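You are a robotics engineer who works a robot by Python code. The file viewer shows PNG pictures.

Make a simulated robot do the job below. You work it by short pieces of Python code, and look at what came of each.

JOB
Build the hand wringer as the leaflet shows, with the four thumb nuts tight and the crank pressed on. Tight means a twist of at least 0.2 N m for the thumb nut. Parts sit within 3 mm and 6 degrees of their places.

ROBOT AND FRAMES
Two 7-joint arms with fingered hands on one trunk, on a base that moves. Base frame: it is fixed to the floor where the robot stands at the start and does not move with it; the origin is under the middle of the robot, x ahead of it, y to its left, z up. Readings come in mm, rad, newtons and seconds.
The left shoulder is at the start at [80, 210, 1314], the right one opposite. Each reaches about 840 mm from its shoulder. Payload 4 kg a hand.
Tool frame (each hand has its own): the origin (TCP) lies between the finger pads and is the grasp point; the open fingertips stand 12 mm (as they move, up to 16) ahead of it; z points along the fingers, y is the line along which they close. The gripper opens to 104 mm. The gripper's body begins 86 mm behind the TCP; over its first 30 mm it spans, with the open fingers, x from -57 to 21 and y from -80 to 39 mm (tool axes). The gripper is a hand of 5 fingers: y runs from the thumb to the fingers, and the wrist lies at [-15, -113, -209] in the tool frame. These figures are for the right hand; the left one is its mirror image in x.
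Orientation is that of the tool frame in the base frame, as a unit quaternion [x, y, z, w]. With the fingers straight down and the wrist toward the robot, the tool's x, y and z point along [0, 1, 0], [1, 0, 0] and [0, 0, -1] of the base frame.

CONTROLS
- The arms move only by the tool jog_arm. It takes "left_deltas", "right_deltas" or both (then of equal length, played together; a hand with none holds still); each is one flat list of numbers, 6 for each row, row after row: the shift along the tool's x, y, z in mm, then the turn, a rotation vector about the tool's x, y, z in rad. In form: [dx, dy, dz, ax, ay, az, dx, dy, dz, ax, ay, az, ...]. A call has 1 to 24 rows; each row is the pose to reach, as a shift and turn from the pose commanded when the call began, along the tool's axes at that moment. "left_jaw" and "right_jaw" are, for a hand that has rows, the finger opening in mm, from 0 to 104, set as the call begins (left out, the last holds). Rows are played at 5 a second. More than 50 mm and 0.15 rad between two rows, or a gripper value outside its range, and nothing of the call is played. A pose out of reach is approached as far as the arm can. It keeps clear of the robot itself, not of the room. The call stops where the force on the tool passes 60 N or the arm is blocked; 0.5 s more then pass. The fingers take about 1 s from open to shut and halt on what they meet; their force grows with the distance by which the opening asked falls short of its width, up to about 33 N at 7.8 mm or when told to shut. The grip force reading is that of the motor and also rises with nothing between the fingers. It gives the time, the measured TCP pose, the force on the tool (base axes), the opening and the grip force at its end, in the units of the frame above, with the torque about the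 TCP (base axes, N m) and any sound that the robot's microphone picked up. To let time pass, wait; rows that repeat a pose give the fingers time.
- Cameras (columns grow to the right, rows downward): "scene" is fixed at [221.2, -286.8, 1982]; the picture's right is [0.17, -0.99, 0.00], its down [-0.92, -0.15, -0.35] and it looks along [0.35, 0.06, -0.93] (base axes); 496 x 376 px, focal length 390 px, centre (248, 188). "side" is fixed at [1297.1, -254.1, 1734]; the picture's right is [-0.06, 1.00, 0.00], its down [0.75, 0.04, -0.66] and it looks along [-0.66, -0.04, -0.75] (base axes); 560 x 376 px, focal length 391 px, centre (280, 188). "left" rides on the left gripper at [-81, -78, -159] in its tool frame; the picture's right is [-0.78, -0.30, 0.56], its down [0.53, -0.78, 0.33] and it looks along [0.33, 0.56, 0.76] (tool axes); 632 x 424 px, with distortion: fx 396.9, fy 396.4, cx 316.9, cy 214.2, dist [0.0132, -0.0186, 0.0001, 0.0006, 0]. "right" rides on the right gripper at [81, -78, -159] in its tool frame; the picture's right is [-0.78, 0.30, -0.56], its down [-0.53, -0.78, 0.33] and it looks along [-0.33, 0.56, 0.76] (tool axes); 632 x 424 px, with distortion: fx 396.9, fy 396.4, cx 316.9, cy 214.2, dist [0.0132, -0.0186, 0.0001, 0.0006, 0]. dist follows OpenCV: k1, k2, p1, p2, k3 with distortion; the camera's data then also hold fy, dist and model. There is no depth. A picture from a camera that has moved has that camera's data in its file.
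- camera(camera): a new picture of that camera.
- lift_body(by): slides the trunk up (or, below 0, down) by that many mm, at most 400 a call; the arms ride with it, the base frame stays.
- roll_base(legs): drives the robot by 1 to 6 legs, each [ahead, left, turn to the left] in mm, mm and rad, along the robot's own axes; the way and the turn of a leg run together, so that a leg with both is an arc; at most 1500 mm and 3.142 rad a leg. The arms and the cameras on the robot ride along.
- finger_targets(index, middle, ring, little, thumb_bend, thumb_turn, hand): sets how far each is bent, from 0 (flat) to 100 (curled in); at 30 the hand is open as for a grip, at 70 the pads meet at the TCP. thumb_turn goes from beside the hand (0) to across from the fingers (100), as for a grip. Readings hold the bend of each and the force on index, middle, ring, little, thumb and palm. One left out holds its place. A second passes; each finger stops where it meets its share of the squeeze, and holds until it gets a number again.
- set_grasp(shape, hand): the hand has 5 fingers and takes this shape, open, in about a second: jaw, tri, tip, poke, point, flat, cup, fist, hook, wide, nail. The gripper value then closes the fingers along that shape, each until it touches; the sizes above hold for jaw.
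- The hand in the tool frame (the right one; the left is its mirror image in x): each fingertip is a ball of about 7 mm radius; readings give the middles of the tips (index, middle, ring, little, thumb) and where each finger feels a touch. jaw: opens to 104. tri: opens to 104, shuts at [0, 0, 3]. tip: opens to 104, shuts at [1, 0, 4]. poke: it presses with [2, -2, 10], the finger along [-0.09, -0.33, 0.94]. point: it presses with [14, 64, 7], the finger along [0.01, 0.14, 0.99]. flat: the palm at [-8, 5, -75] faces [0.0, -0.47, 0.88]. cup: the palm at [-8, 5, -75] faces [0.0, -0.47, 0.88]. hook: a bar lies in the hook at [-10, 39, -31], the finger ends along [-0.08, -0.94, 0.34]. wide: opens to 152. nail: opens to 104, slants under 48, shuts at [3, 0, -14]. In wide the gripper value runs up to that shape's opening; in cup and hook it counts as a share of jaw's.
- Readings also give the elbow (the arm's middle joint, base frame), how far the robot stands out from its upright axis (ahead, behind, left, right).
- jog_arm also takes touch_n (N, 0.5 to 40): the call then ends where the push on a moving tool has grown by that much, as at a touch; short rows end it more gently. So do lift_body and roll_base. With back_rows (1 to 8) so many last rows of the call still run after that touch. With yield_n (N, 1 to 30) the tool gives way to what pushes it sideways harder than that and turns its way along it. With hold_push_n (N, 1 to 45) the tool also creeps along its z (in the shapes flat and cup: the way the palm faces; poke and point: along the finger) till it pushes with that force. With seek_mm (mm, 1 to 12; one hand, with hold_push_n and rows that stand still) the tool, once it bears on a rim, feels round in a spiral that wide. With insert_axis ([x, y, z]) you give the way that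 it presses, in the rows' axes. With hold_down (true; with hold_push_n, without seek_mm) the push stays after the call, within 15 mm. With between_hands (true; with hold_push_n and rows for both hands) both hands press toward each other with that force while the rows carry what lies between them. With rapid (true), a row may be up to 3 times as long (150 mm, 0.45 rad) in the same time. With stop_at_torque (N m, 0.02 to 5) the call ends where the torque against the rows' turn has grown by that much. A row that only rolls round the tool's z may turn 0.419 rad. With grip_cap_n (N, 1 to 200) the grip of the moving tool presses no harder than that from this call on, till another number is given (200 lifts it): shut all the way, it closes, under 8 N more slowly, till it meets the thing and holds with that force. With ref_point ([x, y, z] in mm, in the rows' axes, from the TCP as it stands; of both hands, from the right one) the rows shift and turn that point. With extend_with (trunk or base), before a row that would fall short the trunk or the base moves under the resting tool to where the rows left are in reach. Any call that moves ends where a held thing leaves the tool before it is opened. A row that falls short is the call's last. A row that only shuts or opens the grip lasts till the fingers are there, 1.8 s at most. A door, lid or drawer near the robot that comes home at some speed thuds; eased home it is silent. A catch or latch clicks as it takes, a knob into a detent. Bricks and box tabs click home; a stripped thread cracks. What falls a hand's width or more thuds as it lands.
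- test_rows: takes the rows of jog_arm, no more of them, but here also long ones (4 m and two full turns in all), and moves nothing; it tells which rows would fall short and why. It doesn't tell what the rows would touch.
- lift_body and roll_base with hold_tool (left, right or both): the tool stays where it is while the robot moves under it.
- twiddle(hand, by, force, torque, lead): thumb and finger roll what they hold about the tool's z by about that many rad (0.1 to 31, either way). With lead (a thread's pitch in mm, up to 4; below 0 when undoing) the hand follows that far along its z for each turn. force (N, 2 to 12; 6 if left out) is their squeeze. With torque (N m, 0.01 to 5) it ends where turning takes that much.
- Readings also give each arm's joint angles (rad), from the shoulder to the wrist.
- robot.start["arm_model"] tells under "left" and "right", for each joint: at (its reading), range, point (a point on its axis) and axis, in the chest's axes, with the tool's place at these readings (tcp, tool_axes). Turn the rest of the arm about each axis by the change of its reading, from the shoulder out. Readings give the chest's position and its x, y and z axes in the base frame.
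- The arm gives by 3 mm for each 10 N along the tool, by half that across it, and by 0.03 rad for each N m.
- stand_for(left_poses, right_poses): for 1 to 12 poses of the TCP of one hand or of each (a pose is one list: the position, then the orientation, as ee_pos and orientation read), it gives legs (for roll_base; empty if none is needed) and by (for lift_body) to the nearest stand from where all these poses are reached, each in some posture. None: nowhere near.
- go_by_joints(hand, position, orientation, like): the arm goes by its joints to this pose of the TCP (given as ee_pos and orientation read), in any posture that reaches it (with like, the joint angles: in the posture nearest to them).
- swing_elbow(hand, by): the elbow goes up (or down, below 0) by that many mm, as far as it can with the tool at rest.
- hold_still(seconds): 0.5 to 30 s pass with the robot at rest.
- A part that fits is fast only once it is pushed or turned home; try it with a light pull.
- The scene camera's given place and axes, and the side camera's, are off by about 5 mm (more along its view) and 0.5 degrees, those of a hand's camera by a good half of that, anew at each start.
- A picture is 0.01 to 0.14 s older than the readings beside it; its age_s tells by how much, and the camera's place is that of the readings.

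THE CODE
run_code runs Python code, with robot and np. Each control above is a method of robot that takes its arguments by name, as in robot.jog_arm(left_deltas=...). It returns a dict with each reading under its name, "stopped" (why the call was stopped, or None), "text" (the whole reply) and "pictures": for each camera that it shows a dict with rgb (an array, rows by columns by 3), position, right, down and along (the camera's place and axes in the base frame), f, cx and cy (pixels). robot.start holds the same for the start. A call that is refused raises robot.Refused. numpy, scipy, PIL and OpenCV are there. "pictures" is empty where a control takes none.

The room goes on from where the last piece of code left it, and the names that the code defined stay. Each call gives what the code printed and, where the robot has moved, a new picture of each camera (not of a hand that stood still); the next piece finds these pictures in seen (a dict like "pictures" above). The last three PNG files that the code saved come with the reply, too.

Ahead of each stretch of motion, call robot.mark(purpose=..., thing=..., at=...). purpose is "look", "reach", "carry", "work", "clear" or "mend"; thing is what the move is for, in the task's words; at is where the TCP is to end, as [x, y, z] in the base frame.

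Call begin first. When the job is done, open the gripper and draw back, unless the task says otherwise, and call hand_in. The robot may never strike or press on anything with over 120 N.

Request:
begin()

```text
The code runs in /workdir/runs/start0.
clock: 0.0
left_ee_pos: [592.6, 0.1, 1167.0]
left_orientation: [0.707, 0.707, 0.0, -0.002]
left_ft_force: [-0.1, -1.0, 0.0]
left_wrist_torque: [-0.01, 0.01, -0.03]
left_grip_width: 103.6
left_gripper_force: 0.0
left_shape: jaw
left_bend: [30.0, 30.0, 30.0, 30.0, 30.0, 97.0]
left_finger forces: [0.0, 0.0, 0.0, 0.0, 0.1, 0.0]
left_fingertips: [[-5.3, 57.6, 3.1], [11.5, 60.0, 4.4], [27.4, 60.3, 1.0], [42.5, 56.8, -19.0], [0.5, -59.0, 1.6]]
left_joint angles: [-0.733, 1.101, 0.454, 1.342, -0.63, -1.672, 0.084]
left_elbow: [266.7, 32.6, 1162.3]
right_ee_pos: [257.7, -536.1, 1197.3]
right_orientation: [0.707, 0.707, 0.0, -0.001]
right_ft_force: [-0.4, -0.4, -1.1]
right_wrist_torque: [0.0, 0.0, -0.02]
right_grip_width: 103.7
right_gripper_force: 0.0
right_shape: jaw
right_bend: [30.0, 30.0, 30.0, 30.0, 30.0, 97.0]
right_finger forces: [0.1, 0.1, 0.0, 0.1, 0.0, 0.0]
right_fingertips: [[6.1, 58.3, 3.3], [-11.3, 58.8, 4.1], [-28.1, 59.1, -0.1], [-43.4, 56.7, -19.3], [0.0, -58.8, 2.0]]
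right_joint angles: [0.48, 1.922, 1.517, 1.74, 1.754, 1.941, 1.014]
right_elbow: [337.0, -325.3, 1417.4]
trunk travel left (down, up): [-689.0, 151.0]
robot x, y, heading: [3.2, 2.0, -0.003]
stands out: [669.0, 270.0, 299.0, 599.0]
chest position: [4.0, -3.2, 1312.6]
chest axes: [[1.0, 0.0, -0.0026], [0.0, 1.0, 0.0016], [0.0026, -0.0016, 1.0]]
at 0 s; pictures: scene, right, left, side
```

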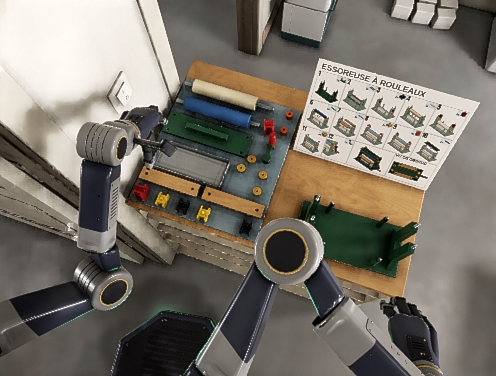

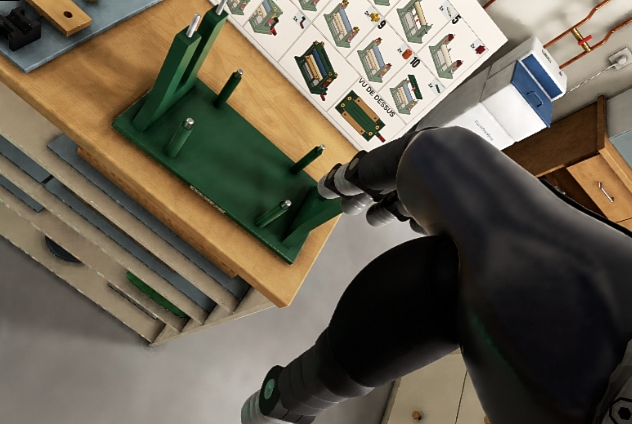

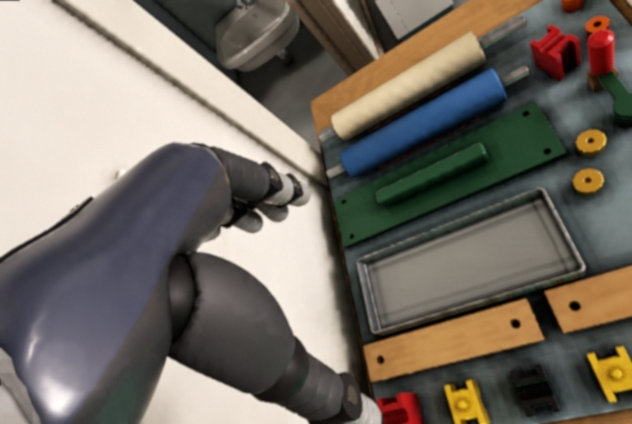

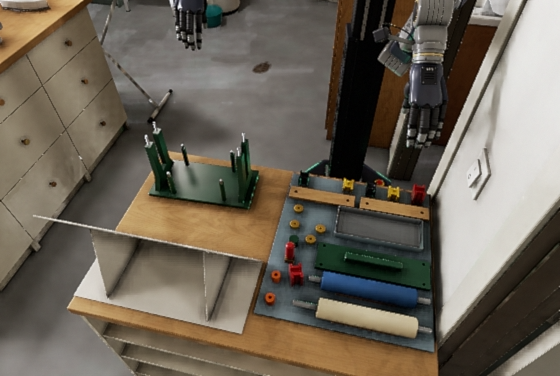

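```python
import numpy as np, cv2
from PIL import Image
print(robot.start.keys())
P=robot.start['pictures']
for k,v in P.items():
    print(k,{a:(b if a!='rgb' else b.shape) for a,b in v.items()})
def crop(pic,box,s,name):
    im=Image.fromarray(pic['rgb']).crop(box)
    im=im.resize((int(im.width*s),int(im.height*s)),Image.LANCZOS); im.save(name)
crop(P['scene'],(285,50,490,200),6,'a.png')
crop(P['scene'],(120,55,320,255),5,'b.png')
crop(P['right'],(200,0,520,170),4,'c.png')
print(robot.start['arm_model'])
```

```text
dict_keys(['stopped', 'text', 'clock', 'left_ee_pos', 'left_orientation', 'left_ft_force', 'left_wrist_torque', 'left_grip_width', 'left_gripper_force', 'left_shape', 'left_bend', 'left_finger forces', 'left_fingertips', 'left_joint angles', 'left_elbow', 'right_ee_pos', 'right_orientation', 'right_ft_force', 'right_wrist_torque', 'right_grip_width', 'right_gripper_force', 'right_shape', 'right_bend', 'right_finger forces', 'right_fingertips', 'right_joint angles', 'right_elbow', 'trunk travel left (down, up)', 'robot x, y, heading', 'stands out', 'chest position', 'chest axes', 'pictures', 'arm_model'])
scene {'position': array([ 221.2, -286.8, 1982. ]), 'right': array([ 0.1656, -0.9862,  0.    ]), 'down': array([-0.922 , -0.1548, -0.3549]), 'along': array([ 0.35  ,  0.0588, -0.9349]), 'f': 389.7, 'cx': 248.0, 'cy': 188.0, 'age_s': 0.035, 'rgb': (376, 496, 3)}
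right {'position': array([ 179.1, -455.3, 1355.9]), 'right': array([ 0.2965, -0.7763,  0.5563]), 'down': array([-0.7785, -0.5339, -0.3301]), 'along': array([ 0.5532, -0.3352, -0.7627]), 'f': 396.9, 'cx': 316.9, 'cy': 214.2, 'fy': 396.4, 'dist': array([ 0.0132, -0.0186,  0.0001,  0.0006,  0.    ]), 'model': 'radial', 'age_s': 0.047, 'rgb': (424, 632, 3)}
left {'position': array([ 515.7,  -81.3, 1326.9]), 'right': array([-0.2958, -0.7762, -0.5568]), 'down': array([-0.7779,  0.534 , -0.3313]), 'along': array([ 0.5546,  0.3351, -0.7617]), 'f': 396.9, 'cx': 316.9, 'cy': 214.2, 'fy': 396.4, 'dist': array([ 0.0132, -0.0186,  0.0001,  0.0006,  0.    ]), 'model': 'radial', 'age_s': 0.026, 'rgb': (424, 632, 3)}
side {'position': array([1297.1, -254.1, 1734. ]), 'right': array([-0.0587,  0.9983,  0.    ]), 'down': array([ 0.7471,  0.0439, -0.6633]), 'along': array([-0.6621, -0.0389, -0.7484]), 'f': 391.1, 'cx': 280.0, 'cy': 188.0, 'age_s': 0.02, 'rgb': (376, 560, 3)}
{'left': {'at': [-0.73374, 1.10148, 0.45396, 1.34251, -0.62954, -1.67185, 0.08395], 'range': [[-1.8675, 1.8675], [-1.15192, 2.16421], [-2.56563, 2.56563], [0.03491, 2.56563], [-2.86234, 2.86234], [-2.00713, 2.00713], [-3.00197, 3.00197]], 'point': [[76.4, 212.3, 70.0], [76.6, 212.1, 0.0], [136.3, 158.3, -40.5], [263.8, 31.6, -151.0], [323.5, 35.7, -73.2], [472.0, 19.0, 65.6], [514.4, 18.8, 9.8]], 'axis': [[-0.0026, 0.0016, 1.0], [-0.6696, -0.7427, -0.0005], [-0.6636, 0.598, 0.4495], [-0.4555, -0.7996, 0.3913], [-0.7282, 0.0819, -0.6804], [-0.0668, -0.9966, -0.0485], [-0.6051, 0.0018, 0.7962]], 'slides': [False, False, False, False, False, False, False], 'tcp': [586.4, 3.5, -143.2], 'tool_axes': [[0.0001, 1.0, -0.0022], [1.0, 0.0, 0.0041], [0.0041, -0.0022, -1.0]]}, 'right': {'at': [0.47962, 1.92231, 1.51617, 1.73992, 1.75336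, 1.94116, 1.01439], 'range': [[-1.8675, 1.8675], [-1.15192, 2.16421], [-2.56563, 2.56563], [0.03491, 2.56563], [-2.86234, 2.86234], [-2.00713, 2.00713], [-3.00197, 3.00197]], 'point': [[76.4, -207.7, 70.6], [76.6, -207.9, 0.6], [151.5, -246.8, 31.9], [335.7, -320.1, 103.8], [262.3, -384.6, 96.0], [137.7, -546.2, 94.4], [180.1, -546.3, 38.7]], 'axis': [[0.0026, -0.0016, -1.0], [-0.4615, -0.8871, 0.0003], [0.832, -0.4327, 0.3472], [0.2823, -0.2085, -0.9364], [-0.6108, -0.7917, -0.0078], [0.6762, -0.5267, 0.5151], [0.605, -0.0018, -0.7962]], 'slides': [False, False, False, False, False, False, False], 'tcp': [252.0, -531.7, -114.4], 'tool_axes': [[-0.0001, 1.0, -0.0024], [1.0, 0.0002, 0.004], [0.004, -0.0024, -1.0]]}}
at 0 s; pictures: a.png, b.png, c.png
```

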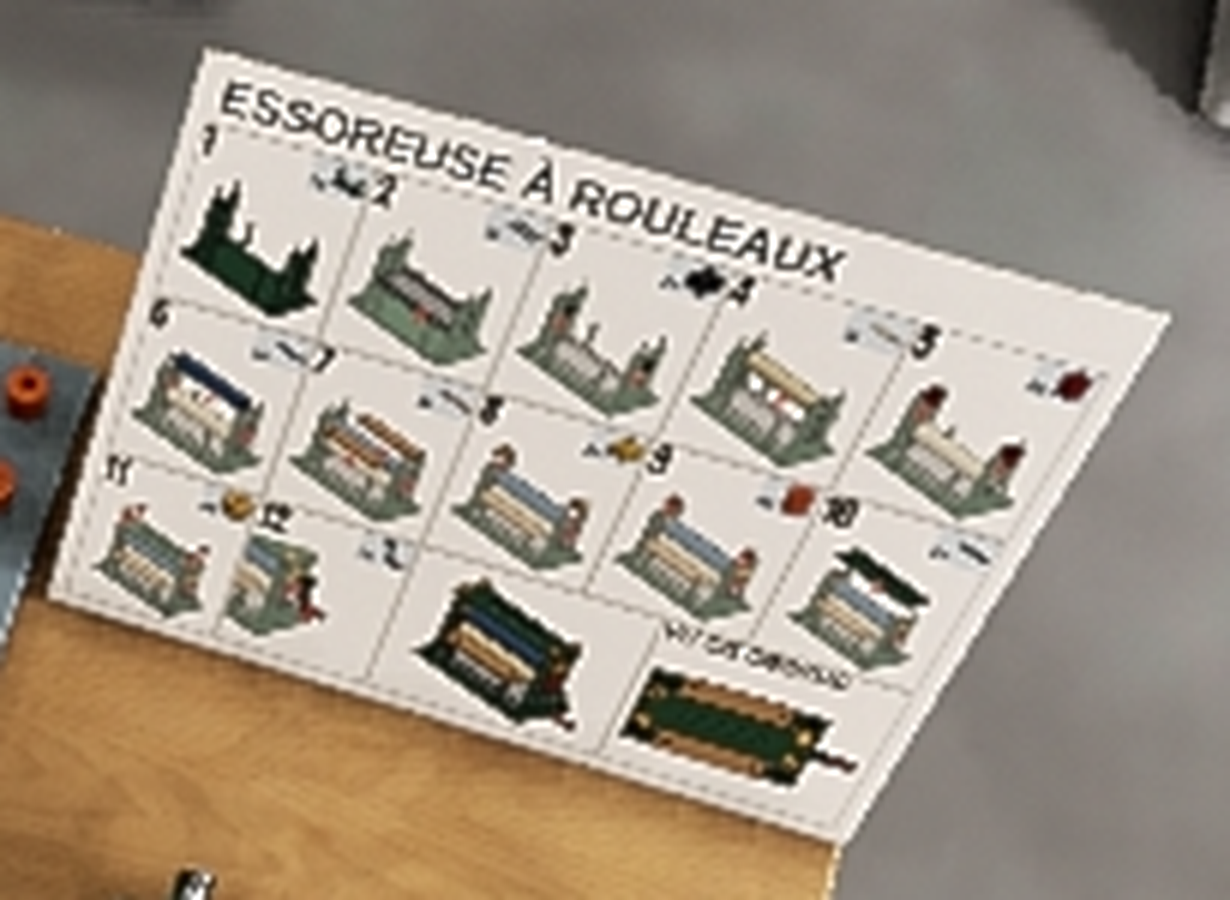

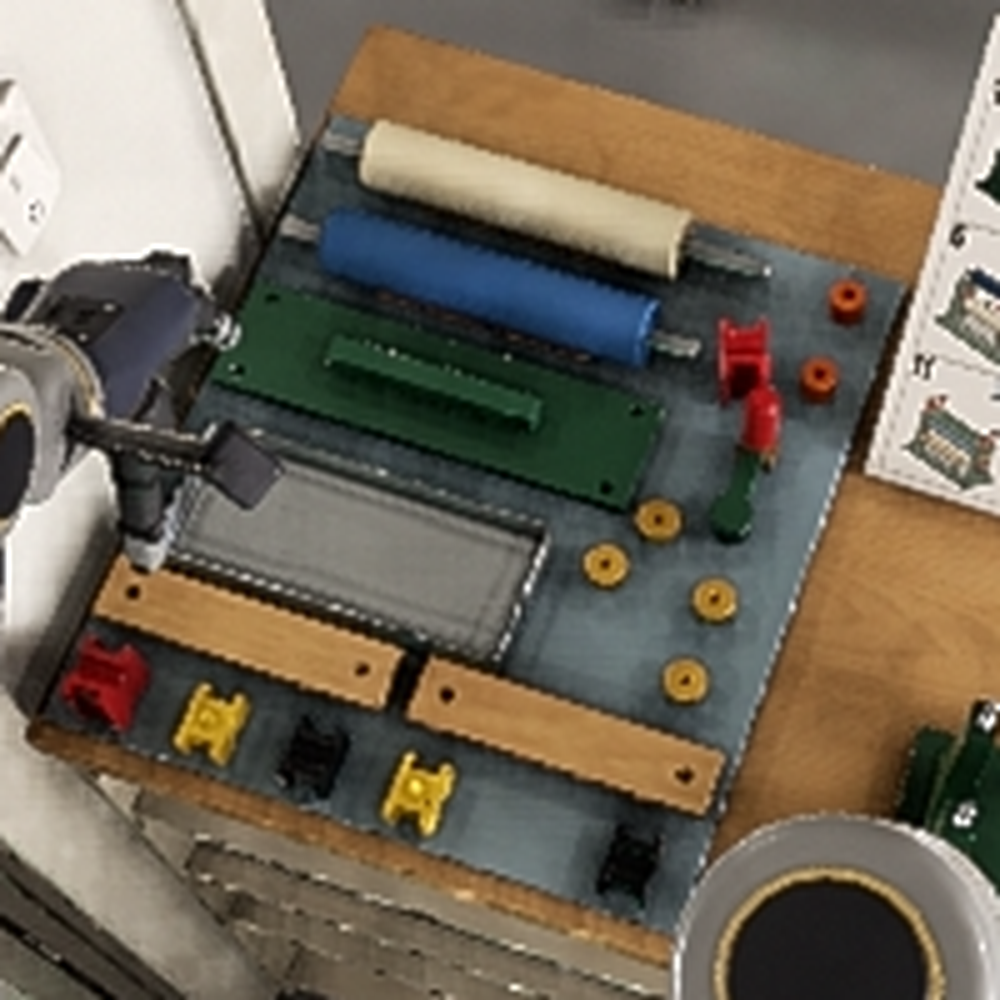

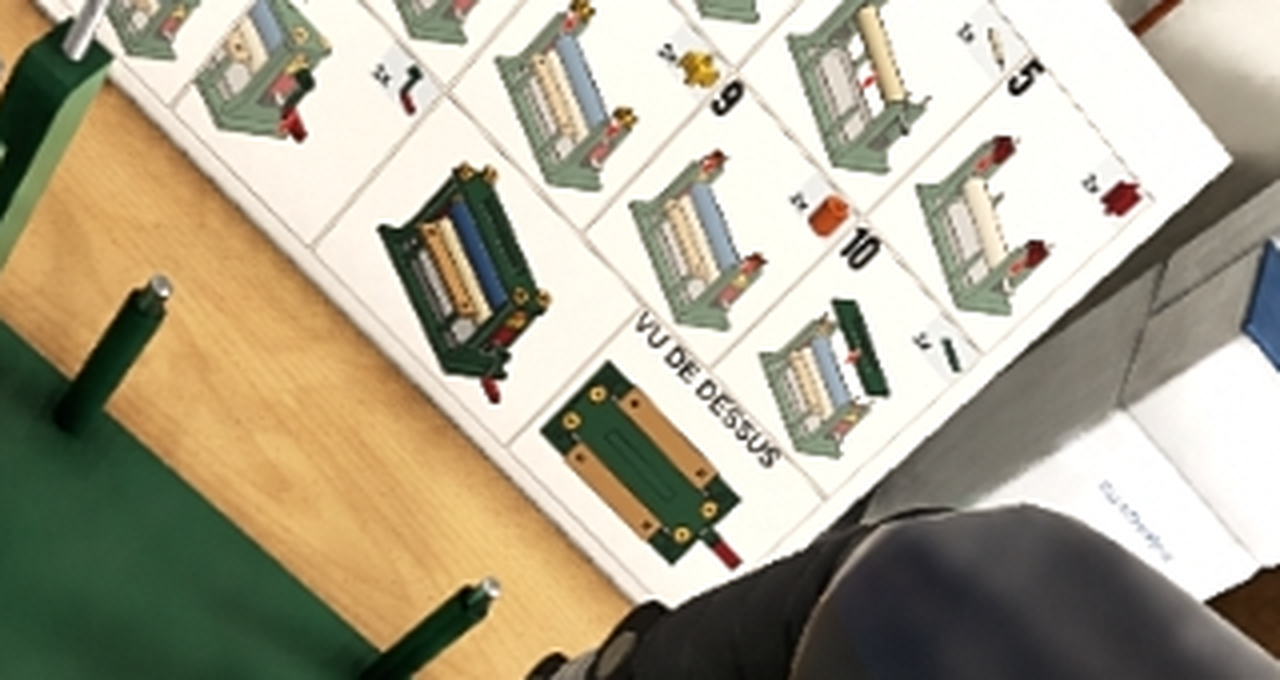

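```python
def avg(cam,n=6):
    ps=[robot.camera(camera=cam)['pictures'][cam] for _ in range(n)]
    p=dict(ps[-1]); p['rgb']=np.mean([q['rgb'].astype(float) for q in ps],0).round().astype(np.uint8); return p
S0={c:avg(c,6) for c in ['scene','side','left','right']}
crop(S0['side'],(250,160,450,360),5,'a.png')
crop(S0['side'],(130,105,280,225),7,'b.png')
crop(S0['right'],(90,0,370,280),4,'c.png')
```

```text
at 0 s; pictures: a.png, b.png, c.png
```

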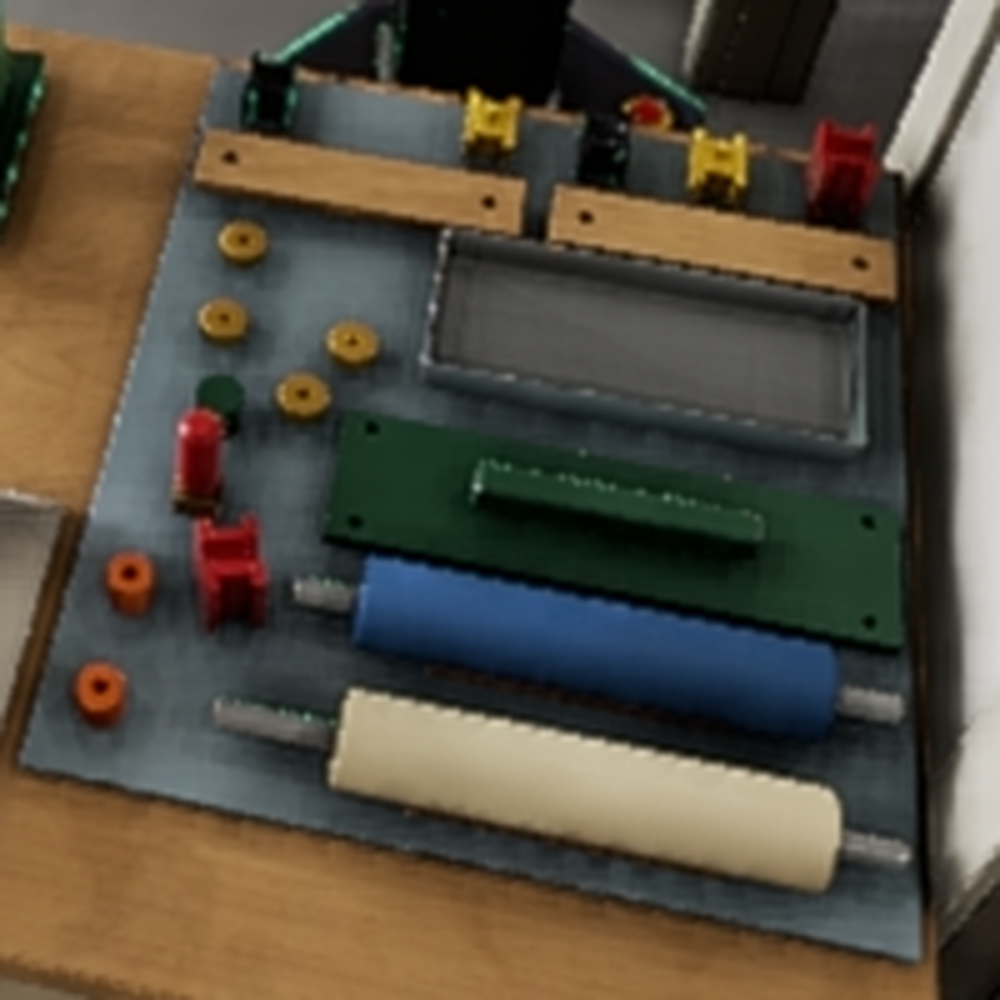

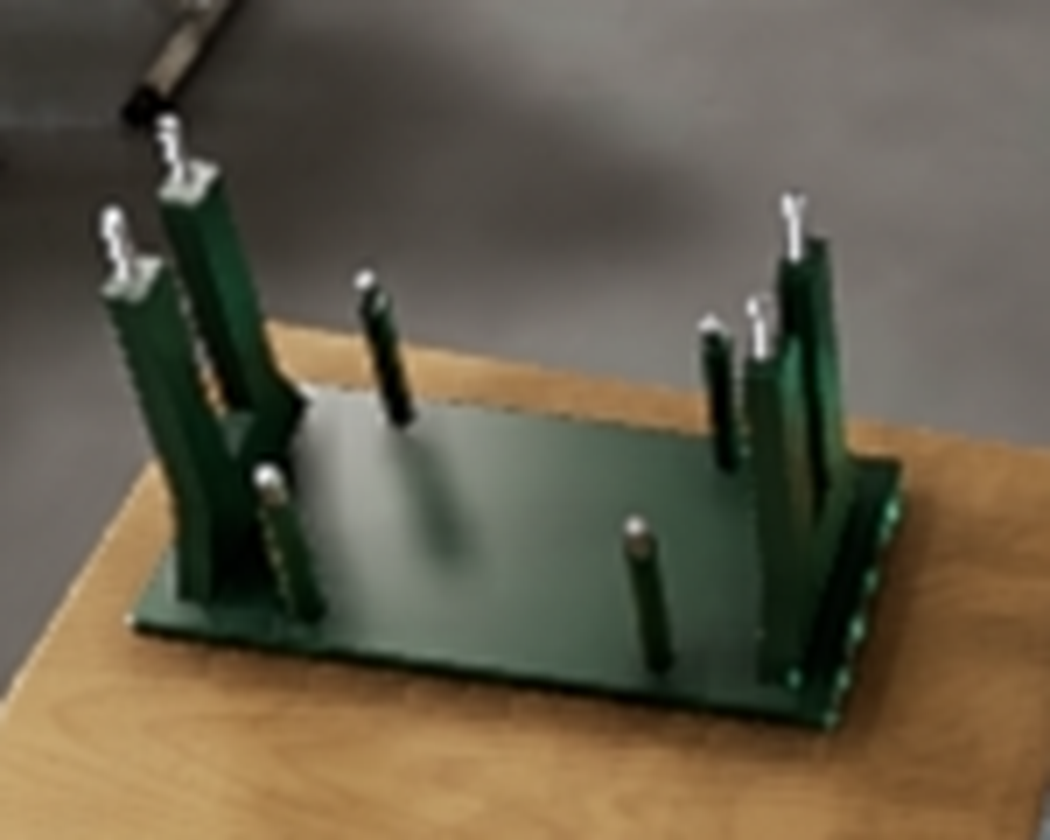

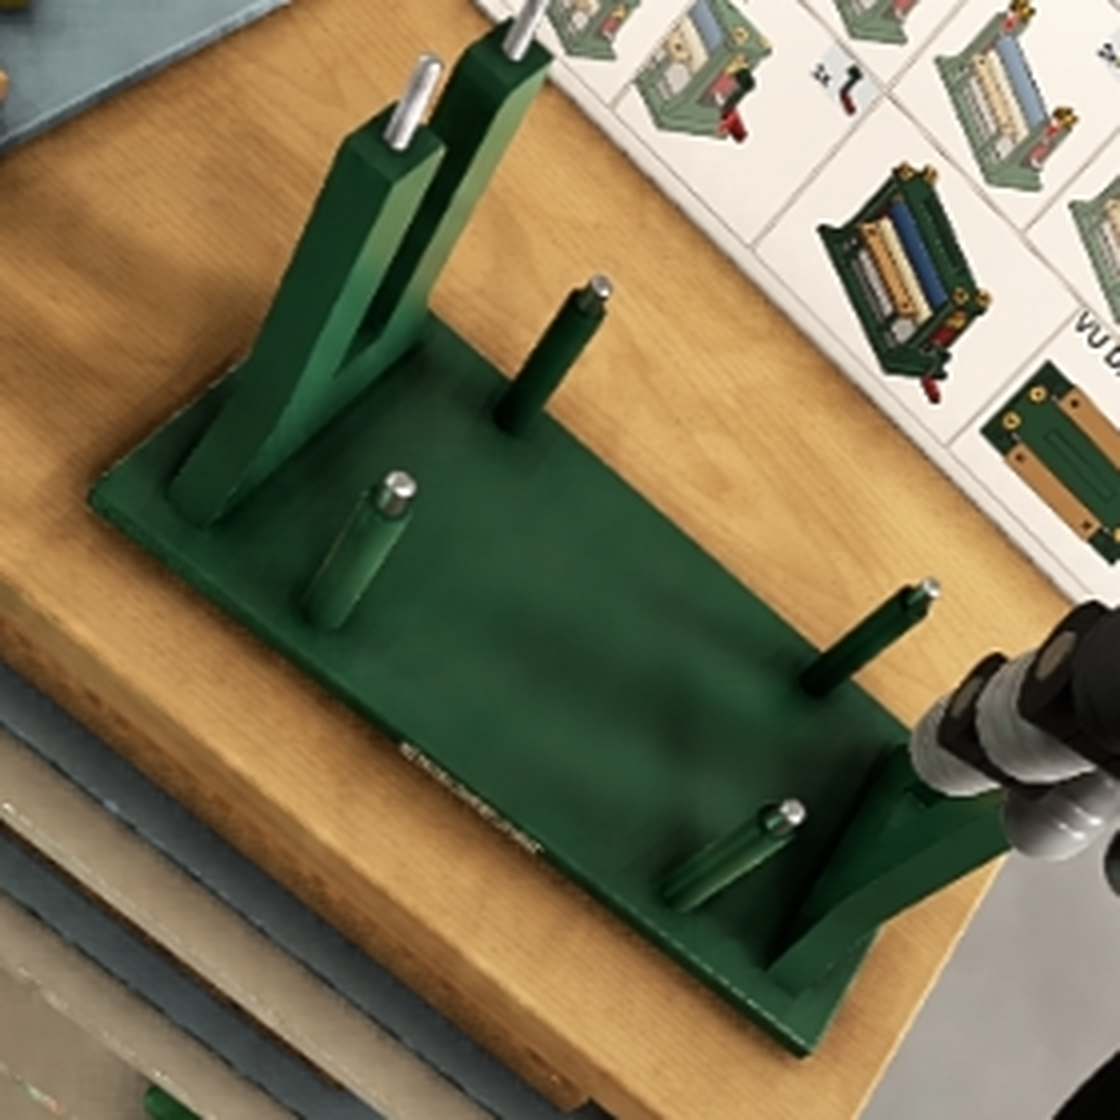

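```python
crop(S0['left'],(300,0,632,220),4,'a.png')
crop(S0['left'],(330,200,632,424),4,'b.png')
crop(S0['scene'],(280,170,430,290),7,'c.png')
```

```text
at 0 s; pictures: a.png, b.png, c.png
```

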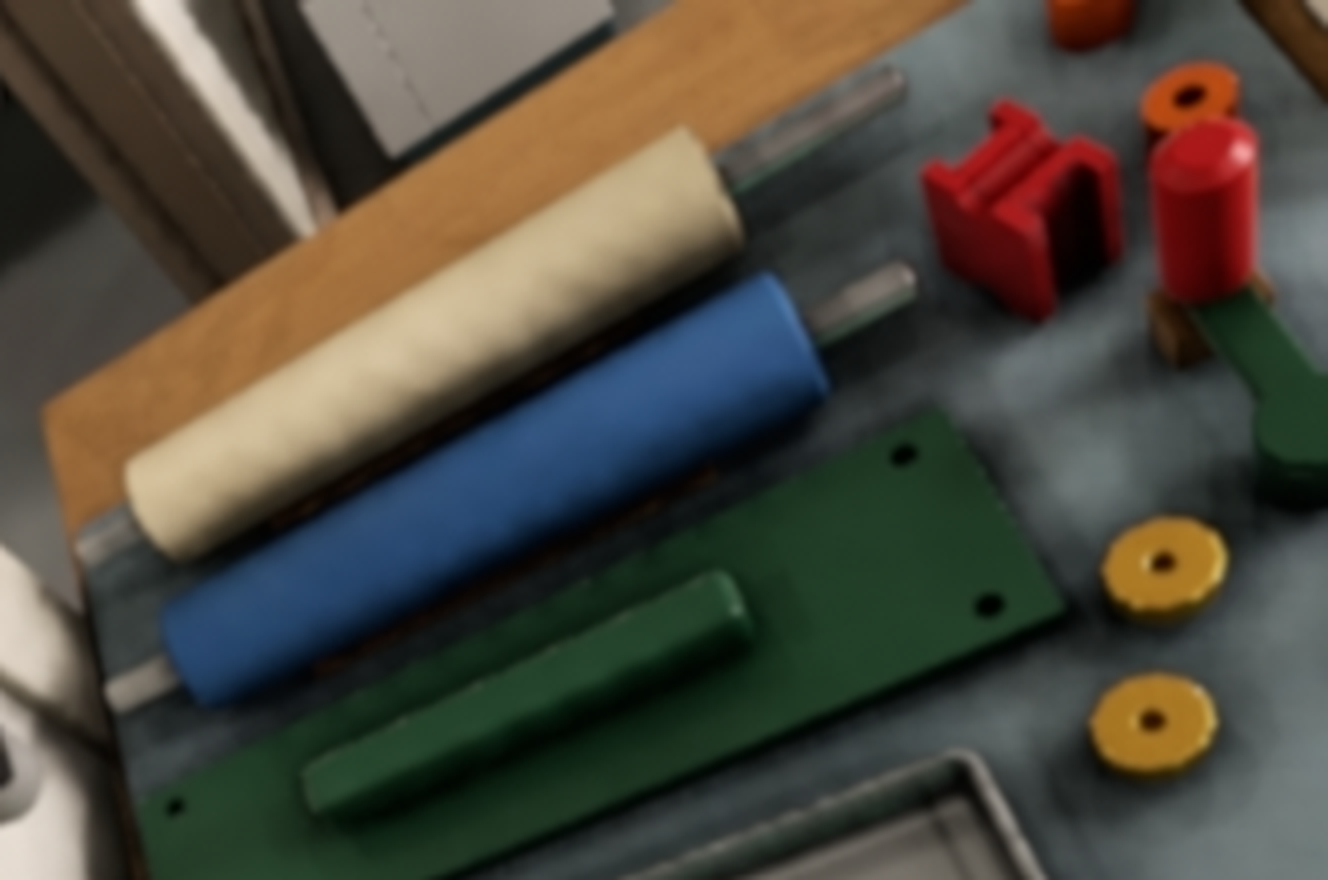

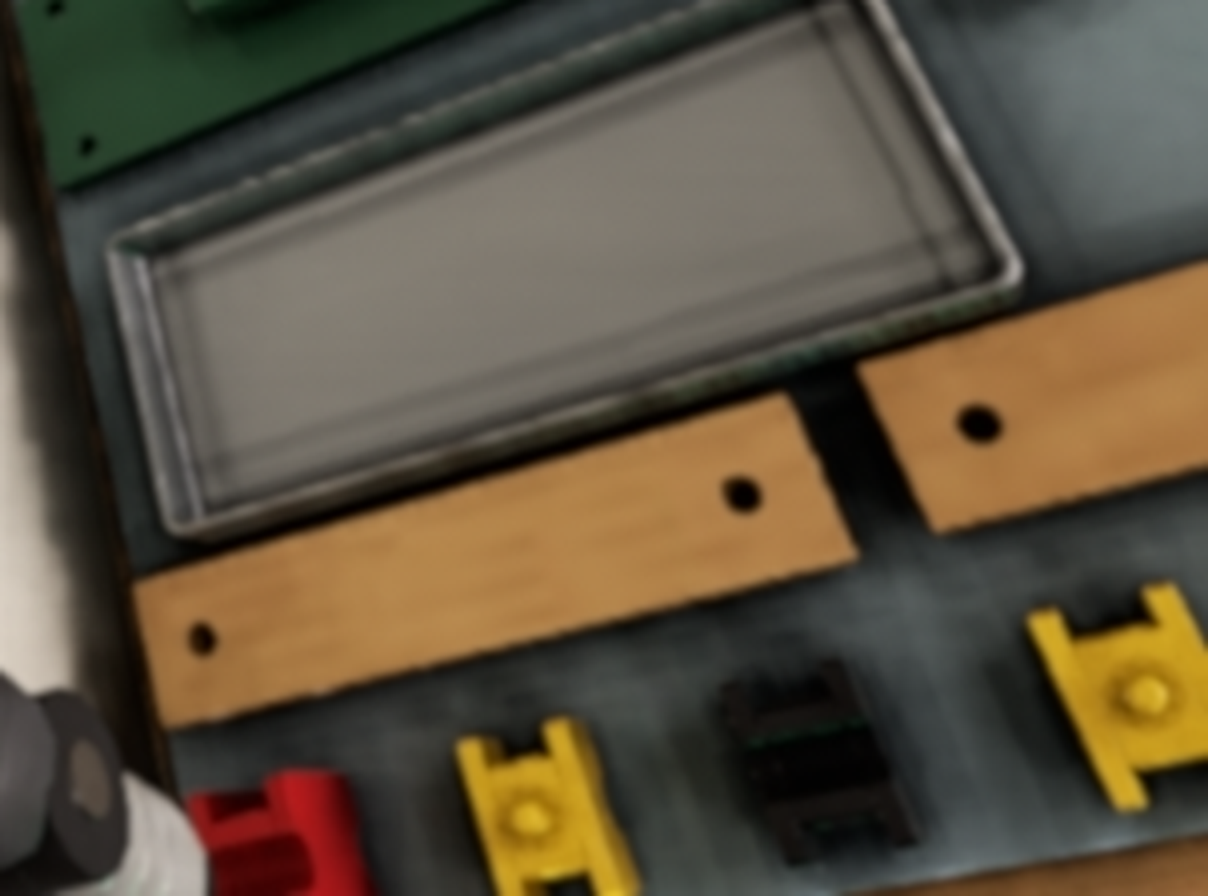

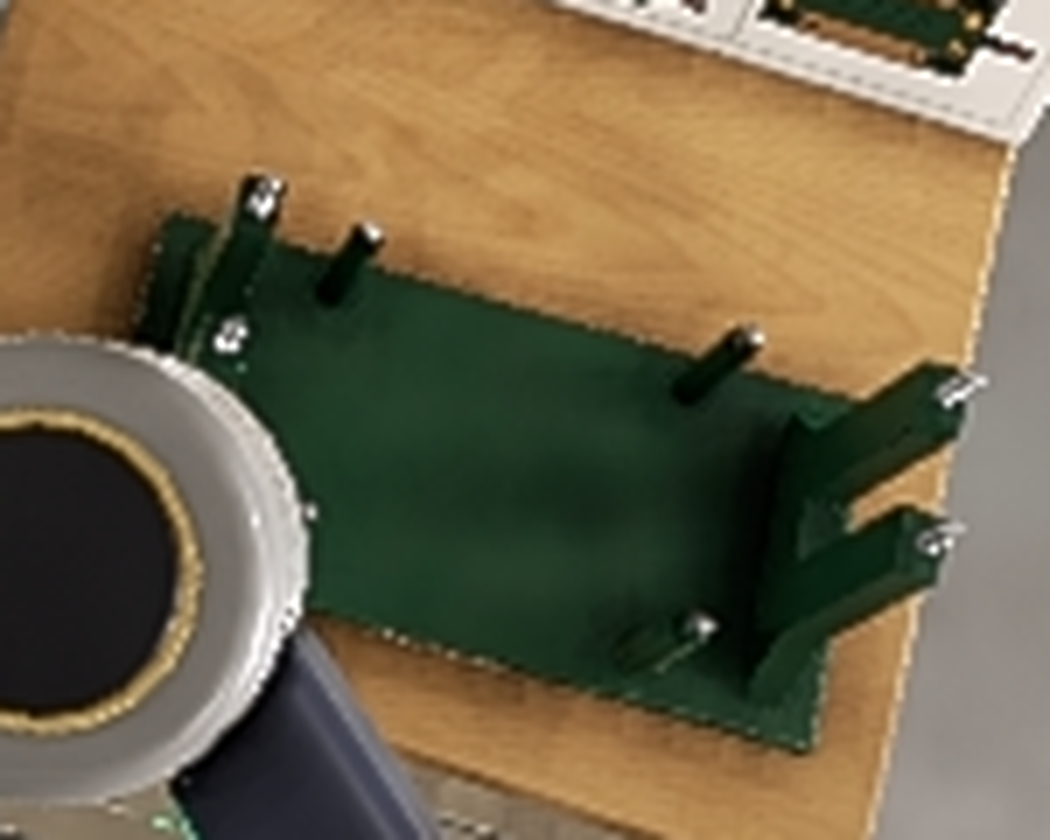

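```python
lib = r'''
import numpy as np, cv2
from PIL import Image, ImageDraw
from scipy.spatial.transform import Rotation as Rot
from scipy.optimize import least_squares
np.set_printoptions(precision=2,suppress=True,linewidth=160)
def Kof(p): return np.array([[p['f'],0,p['cx']],[0,p.get('fy',p['f']),p['cy']],[0,0,1.]])
def Rof(p):
    R=np.array([p['right'],p['down'],p['along']],float).T
    u,s,vt=np.linalg.svd(R); return u@vt
def ray(p,uv):
    d=p.get('dist')
    n=cv2.undistortPoints(np.array(uv,float).reshape(1,1,2),Kof(p),None if d is None else np.array(d,float)).ravel()
    v=Rof(p)@np.array([n[0],n[1],1.]); return np.array(p['position'],float),v/np.linalg.norm(v)
def proj(p,X):
    X=np.atleast_2d(np.array(X,float)); c=(X-p['position'])@Rof(p)
    x=c[:,0]/c[:,2]; y=c[:,1]/c[:,2]
    d=p.get('dist')
    if d is not None:
        r2=x*x+y*y; k=1+d[0]*r2+d[1]*r2*r2+d[4]*r2**3
        x,y=x*k+2*d[2]*x*y+d[3]*(r2+2*x*x), y*k+d[2]*(r2+2*y*y)+2*d[3]*x*y
    return np.c_[x*p['f']+p['cx'],y*p.get('fy',p['f'])+p['cy']]
def onz(p,uv,z):
    o,v=ray(p,uv); return o+v*(z-o[2])/v[2]
def tri(*obs):
    A=np.zeros((3,3));b=np.zeros(3)
    for p,uv in obs:
        o,v=ray(p,uv); M=np.eye(3)-np.outer(v,v); A+=M;b+=M@o
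    X=np.linalg.solve(A,b)
    return X,[round(float(np.linalg.norm(proj(p,X)[0]-uv)),1) for p,uv in obs]
def crop(pic,box,s,name,pts=None,grid=0,gamma=1.0,lines=None):
    a=pic['rgb']
    if gamma!=1: a=(255*(a/255.)**gamma).astype(np.uint8)
    im=Image.fromarray(a).crop(box)
    im=im.resize((int(im.width*s),int(im.height*s)),Image.BICUBIC)
    d=ImageDraw.Draw(im)
    if grid:
        for u in range((box[0]//grid+1)*grid,box[2],grid):
            d.line([((u-box[0])*s,0),((u-box[0])*s,8)],fill=(255,0,255)); d.text(((u-box[0])*s+2,8),str(u),fill=(255,0,255))
        for v in range((box[1]//grid+1)*grid,box[3],grid):
            d.line([(0,(v-box[1])*s),(8,(v-box[1])*s)],fill=(255,0,255)); d.text((10,(v-box[1])*s-5),str(v),fill=(255,0,255))
    if lines is not None:
        for L in lines:
            q=(proj(pic,L)-box[:2])*s; d.line([tuple(x) for x in q],fill=(0,255,255),width=1)
    if pts is not None:
        for q in (proj(pic,pts)-box[:2])*s:
            d.line([(q[0]-5,q[1]),(q[0]+5,q[1])],fill=(255,0,255)); d.line([(q[0],q[1]-5),(q[0],q[1]+5)],fill=(255,0,255))
    if name: im.save(name)
    return im
def uv(box,s,x,y): return np.array([box[0]+x/s,box[1]+y/s])
'''
open('lib.py','w').write(lib); exec(lib)
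sc,sd,L0,R0=S0['scene'],S0['side'],S0['left'],S0['right']
bs=((280,170),7); bd=((130,105),7); br=((90,0),4)
pts={
'studLnear':[(sc,uv(*bs,230,335)),(sd,uv(*bd,793,200)),(R0,uv(*br,428,63))],
'studLfar':[(sc,uv(*bs,264,193)),(sd,uv(*bd,758,303))],
'studRnear':[(sc,uv(*bs,955,530)),(sd,uv(*bd,167,122))],
'studRfar':[(sc,uv(*bs,978,382)),(sd,uv(*bd,112,213))],
'pinLnear':[(sd,uv(*bd,710,324)),(R0,uv(*br,400,484))],
'pinLfar':[(sc,uv(*bs,372,234)),(sd,uv(*bd,636,527)),(R0,uv(*br,600,286))],
'pinRnear':[(sc,uv(*bs,705,624)),(sd,uv(*bd,364,279)),(R0,uv(*br,792,810))],
'pinRfar':[(sc,uv(*bs,752,337)),(sd,uv(*bd,266,474)),(R0,uv(*br,931,588))],
'cornRnear':[(sc,uv(*bs,812,748)),(R0,uv(*br,808,1048))],
'cornLfar':[(sc,uv(*bs,170,213)),(sd,uv(*bd,833,718))],
'cornLnear':[(sd,uv(*bd,903,462)),(R0,uv(*br,90,490))],
}
for k,o in pts.items(): print(k,*tri(*o))
ms=((120,55),5); md=((250,160),5); ml=((300,0),4); ml2=((330,200),4)
pp={
'nut1':[(sc,uv(*ms,658,519)),(sd,uv(*md,303,394)),(L0,uv(*ml,1163,562))],
'nut2':[(sc,uv(*ms,605,564)),(sd,uv(*md,353,341)),(L0,uv(*ml,1153,720))],
'nut3':[(sc,uv(*ms,714,599)),(sd,uv(*md,224,318))],
'nut4':[(sc,uv(*ms,685,680)),(sd,uv(*md,243,240))],
'or1':[(sc,uv(*ms,819,376)),(sd,uv(*md,130,572)),(L0,uv(*ml,1190,95))],
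'or2':[(sc,uv(*ms,848,298)),(sd,uv(*md,100,686))],
'tp_farR':[(sc,uv(*ms,638,410)),(sd,uv(*md,355,521)),(L0,uv(*ml,903,455))],
'tp_nearR':[(sc,uv(*ms,606,487)),(sd,uv(*md,372,428)),(L0,uv(*ml,989,605))],
'tp_farL':[(sc,uv(*ms,272,298)),(sd,uv(*md,869,622)),(L0,uv(*ml,176,805))],
'tp_nearL':[(sc,uv(*ms,237,371)),(sd,uv(*md,868,522)),(L0,uv(*ml2,87,146))],
'b1L':[(sc,uv(*ms,133,592)),(sd,uv(*md,860,263)),(L0,uv(*ml2,202,638))],
'b1R':[(sc,uv(*ms,362,669)),(sd,uv(*md,586,217)),(L0,uv(*ml2,742,494))],
'b2L':[(sc,uv(*ms,447,694)),(sd,uv(*md,489,202)),(L0,uv(*ml2,980,423))],
'b2R':[(sc,uv(*ms,685,775)),(sd,uv(*md,230,157))],
'y1':[(sc,uv(*ms,209,718)),(sd,uv(*md,718,155)),(L0,uv(*ml2,532,818))],
'y2':[(sc,uv(*ms,417,789)),(sd,uv(*md,492,112)),(L0,uv(*ml2,1146,694))],
'trayFR':[(sc,uv(*ms,548,528)),(sd,uv(*md,423,363)),(L0,uv(*ml,965,752))],
'trayNR':[(sd,uv(*md,445,232)),(L0,uv(*ml2,1020,275))],
'trayFL':[(sd,uv(*md,864,440)),(L0,uv(*ml2,110,245))],
'trayNL':[(sd,uv(*md,864,300)),(L0,uv(*ml2,175,532))],
'creamRtip':[(sc,uv(*ms,772,270)),(sd,uv(*md,215,712)),(L0,uv(*ml,900,82))],
'creamLtip':[(sc,uv(*ms,325,138)),(sd,uv(*md,908,852)),(L0,uv(*ml,80,548))],
'blueRtip':[(sc,uv(*ms,700,350)),(sd,uv(*md,294,590)),(L0,uv(*ml,910,278))],
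'blueLtip':[(sc,uv(*ms,283,226)),(sd,uv(*md,905,707)),(L0,uv(*ml,108,695))],
'crankTop':[(sc,uv(*ms,763,402)),(sd,uv(*md,200,424)),(L0,uv(*ml,1207,150))],
'matFR':[(sc,uv(*ms,908,283)),(sd,uv(*md,20,768))],
'matFL':[(sc,uv(*ms,333,115)),(sd,uv(*md,922,962))],
'matNR':[(sd,uv(*md,220,65)),(sc,uv(*ms,680,932))],
}
for k,o in pp.items(): print(k,*tri(*o))
```

```text
studLnear [ 513.75 -395.59 1058.34] [1.7, 0.5, 6.0]
studLfar [ 570.6  -404.29 1057.96] [0.6, 0.6]
studRnear [ 485.81 -646.43 1062.4 ] [1.7, 1.4]
studRfar [ 539.59 -652.88 1062.67] [1.9, 1.7]
pinLnear [ 476.06 -440.4   957.17] [1.0, 2.6]
pinLfar [ 594.06 -456.2   958.88] [2.6, 0.5, 4.5]
pinRnear [ 460.97 -592.51  958.98] [2.8, 0.6, 4.8]
pinRfar [ 575.81 -605.61  959.51] [2.7, 0.8, 3.8]
cornRnear [ 449.43 -675.83  841.76] [1.8, 3.1]
cornLfar [ 621.19 -385.07  882.29] [1.6, 1.7]
cornLnear [ 468.26 -364.67  872.19] [0.9, 2.4]
nut1 [ 721.69 -208.22  887.72] [2.4, 0.8, 7.5]
nut2 [ 686.32 -181.66  888.24] [2.3, 0.6, 7.4]
nut3 [ 677.94 -253.3   894.19] [0.7, 0.8]
nut4 [ 623.75 -244.43  893.36] [0.7, 0.7]
or1 [ 833.94 -292.05  893.8 ] [2.5, 1.2, 7.1]
or2 [ 894.39 -304.48  902.16] [1.2, 1.7]
tp_farR [ 794.11 -182.32  885.11] [2.9, 0.9, 7.8]
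tp_nearR [ 738.59 -172.48  885.13] [2.6, 0.7, 7.4]
tp_farL [834.24  61.73 887.97] [2.4, 0.7, 5.5]
tp_nearL [778.94  71.43 887.91] [2.3, 0.6, 5.8]
b1L [619.48  94.58 895.03] [1.7, 0.9, 6.2]
b1R [594.57 -50.69 891.82] [2.1, 0.7, 7.6]
b2L [ 587.09 -103.82  891.36] [2.2, 0.7, 8.4]
b2R [ 564.8  -253.64  894.62] [0.7, 0.7]
y1 [548.09  28.7  898.45] [1.6, 1.4, 8.2]
y2 [525.42 -99.41 899.03] [2.0, 0.7, 9.0]
trayFR [ 701.78 -144.25  893.28] [2.3, 1.1, 7.8]
trayNR [ 607.44 -127.19  887.26] [1.3, 4.3]
trayFL [733.71  77.38 892.98] [1.1, 2.0]
trayNL [644.35  93.28 893.1 ] [0.9, 2.0]
creamRtip [ 903.24 -249.84  893.49] [3.4, 1.7, 8.0]
creamLtip [951.18  52.04 900.8 ] [2.5, 0.7, 4.8]
blueRtip [ 838.72 -213.61  893.13] [3.2, 1.3, 7.9]
blueLtip [882.7   64.75 899.42] [2.2, 0.4, 4.8]
crankTop [ 781.54 -261.18  944.67] [2.7, 1.1, 8.4]
matFR [ 925.59 -340.56  880.09] [1.7, 2.4]
matFL [989.98  53.74 883.98] [0.4, 0.6]
matNR [ 476.17 -263.6   877.31] [1.2, 1.3]
at 0 s; pictures: none, as the robot has not moved
```

```python
lib2 = r'''
CAL={k:np.zeros(6) for k in ['scene','side','left','right']}
def fix(p,c=None):
    "picture with corrected camera pose"
    c=CAL[p['cam']] if c is None else c
    raw=p.get('raw',p)
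    R=Rof(raw); q=dict(raw); q['raw']=raw
    q['position']=np.array(raw['position'])+R@c[:3]
    R2=R@Rot.from_rotvec(c[3:]).as_matrix()
    q['right'],q['down'],q['along']=R2.T
    return q
def BA(OBS,extra=None,sig=0.5,verbose=True):
    names=list(OBS); cams=list(CAL)
    X0=[tri(*[(fix(p),u) for p,u in OBS[n]])[0] for n in names]
    pr={'scene':[4,4,7,.008,.008,.008],'side':[4,4,7,.008,.008,.008],'left':[2.5,2.5,4,.005,.005,.005],'right':[2.5,2.5,4,.005,.005,.005]}
    def f(x):
        C={k:x[6*i:6*i+6] for i,k in enumerate(cams)}; X=x[24:].reshape(-1,3); r=[]; cache={}
        for k in cams: r+=list(C[k]/pr[k])
        for n,Xi in zip(names,X):
            for p,u in OBS[n]:
                if id(p) not in cache: cache[id(p)]=fix(p,C[p['cam']])
                r+=list((proj(cache[id(p)],Xi)[0]-u)/sig)
        if extra: r+=list(extra(dict(zip(names,X))))
        return np.array(r)
    x0=np.r_[np.concatenate([CAL[k] for k in cams]),np.ravel(X0)]
    xs=np.r_[np.tile([1,1,1,.002,.002,.002],4),np.ones(3*len(names))]
    s=least_squares(f,x0,x_scale=xs,loss='soft_l1',f_scale=2)
    for i,k in enumerate(cams): CAL[k]=s.x[6*i:6*i+6].copy()
    X=dict(zip(names,s.x[24:].reshape(-1,3)))
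    if verbose:
        for k in cams: print(k,CAL[k][:3],np.degrees(CAL[k][3:]))
        for n in names: print(n,X[n],[round(float(np.linalg.norm(proj(fix(p),X[n])[0]-u)),1) for p,u in OBS[n]])
    return X
def avg(cam,n=4):
    ps=[robot.camera(camera=cam)['pictures'][cam] for _ in range(n)]
    p=dict(ps[-1]); p['rgb']=np.mean([q['rgb'].astype(float) for q in ps],0).round().astype(np.uint8); p['cam']=cam; return p
'''
open('lib2.py','w').write(lib2); exec(lib2)
for k in S0: S0[k]['cam']=k
OBS={**{k:v for k,v in pts.items() if k!='cornRnear'},**{k:v for k,v in pp.items() if k[:3] not in('cre','blu','cra','mat')}}
def lev(X):
    r=[]
    for g in (['nut1','nut2','nut3','nut4'],['tp_farR','tp_nearR','tp_farL','tp_nearL'],['b1L','b1R','b2L','b2R'],['studLnear','studLfar','studRnear','studRfar'],['pinLnear','pinLfar','pinRnear','pinRfar'],['or1','or2']):
        z=np.array([X[n][2] for n in g]); r+=list((z-z.mean())/0.4)
    return r
X=BA(OBS,lev)
ls=((285,50),6)
F={k:fix(v) for k,v in S0.items()}
print('leaf TL',tri((F['scene'],uv(*ls,207,48)),(F['side'],(262,260))))
print('leaf TR',tri((F['scene'],uv(*ls,1170,316)),(F['side'],(33,216)),(F['right'],uv((200,0),4,1232,158))))
print('leaf BL',onz(F['scene'],uv(*ls,50,598),878),'BR',onz(F['scene'],uv(*ls,843,845),878))
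for n,c,u in [('benchFL','scene',(195,60)),('benchNL','scene',(125,201)),('benchNR','scene',(400,300)),('benchFL','side',(436,376)),('benchFR','side',(68,306))]: print(n,onz(F[c],u,876))
crop(S0['scene'],(0,0,496,376),2.5,'a.png',grid=50,gamma=0.7)
crop(S0['side'],(0,0,560,376),2.3,'b.png',grid=50,gamma=0.7)
```

```text
scene [-0.74  0.26  4.43] [-0.34 -0.54  0.12]
side [ 0.89 -0.99 -5.06] [-0.07  0.29  0.2 ]
left [ 0.13 -1.   -1.37] [-0.   -0.2   0.04]
right [-0.76  0.65  0.68] [ 0.04 -0.07 -0.06]
studLnear [ 509.86 -390.16 1056.91] [0.6, 0.5, 0.2]
studLfar [ 564.46 -396.78 1056.71] [0.8, 1.1]
studRnear [ 479.78 -639.72 1056.98] [0.2, 0.4]
studRfar [ 533.48 -646.42 1056.97] [0.2, 0.3]
pinLnear [ 474.25 -437.    956.82] [0.1, 0.0]
pinLfar [ 589.34 -450.72  956.77] [0.2, 0.3, 0.2]
pinRnear [ 456.68 -586.51  956.92] [0.4, 0.3, 0.1]
pinRfar [ 571.14 -600.06  956.92] [0.3, 0.3, 0.1]
cornLfar [ 614.63 -377.28  873.81] [0.6, 0.5]
cornLnear [ 467.28 -361.21  870.62] [0.2, 0.1]
nut1 [ 718.93 -202.64  885.28] [0.1, 0.1, 0.1]
nut2 [ 683.56 -176.27  885.29] [0.3, 0.2, 0.1]
nut3 [ 671.82 -244.87  885.25] [0.1, 0.1]
nut4 [ 617.44 -235.8   885.24] [0.1, 0.1]
or1 [ 831.36 -286.55  891.64] [0.5, 0.2, 0.3]
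or2 [ 889.89 -296.92  891.5 ] [0.4, 0.3]
tp_farR [ 791.05 -176.28  881.81] [0.6, 0.0, 0.2]
tp_nearR [ 735.81 -166.78  881.86] [0.2, 0.1, 0.1]
tp_farL [833.66  69.31 881.88] [0.2, 0.1, 0.1]
tp_nearL [777.95  79.36 881.84] [0.2, 0.0, 0.1]
b1L [617.52 103.84 886.98] [0.1, 0.1, 0.0]
b1R [591.85 -43.97 886.93] [0.0, 0.1, 0.0]
b2L [584.07 -97.58 886.95] [0.2, 0.0, 0.1]
b2R [ 558.25 -244.94  886.95] [0.1, 0.1]
y1 [545.01  37.7  891.3 ] [0.2, 0.9, 0.3]
y2 [522.67 -92.85 894.63] [0.3, 0.2, 0.1]
trayFR [ 699.19 -138.22  889.9 ] [0.3, 0.6, 0.1]
trayNR [ 608.88 -123.49  888.69] [0.1, 0.0]
trayFL [736.38  81.8  891.99] [0.2, 0.1]
trayNL [646.36  97.99 891.27] [0.5, 0.2]
leaf TL (array([ 930.04, -327.63, 1122.48]), [8.8, 12.9])
leaf TR (array([ 857.06, -763.44, 1124.87]), [0.5, 0.6, 0.2])
leaf BL [ 773.94 -325.36  878.  ] BR [ 702.67 -732.13  878.  ]
benchFL [1059.57   51.75  876.  ]
benchNL [524.56 149.02 876.  ]
benchNR [ 373.01 -668.32  876.  ]
benchFL [1038.65   57.23  876.  ]
benchFR [ 929.9  -764.27  876.  ]
at 0 s; pictures: a.png, b.png
```

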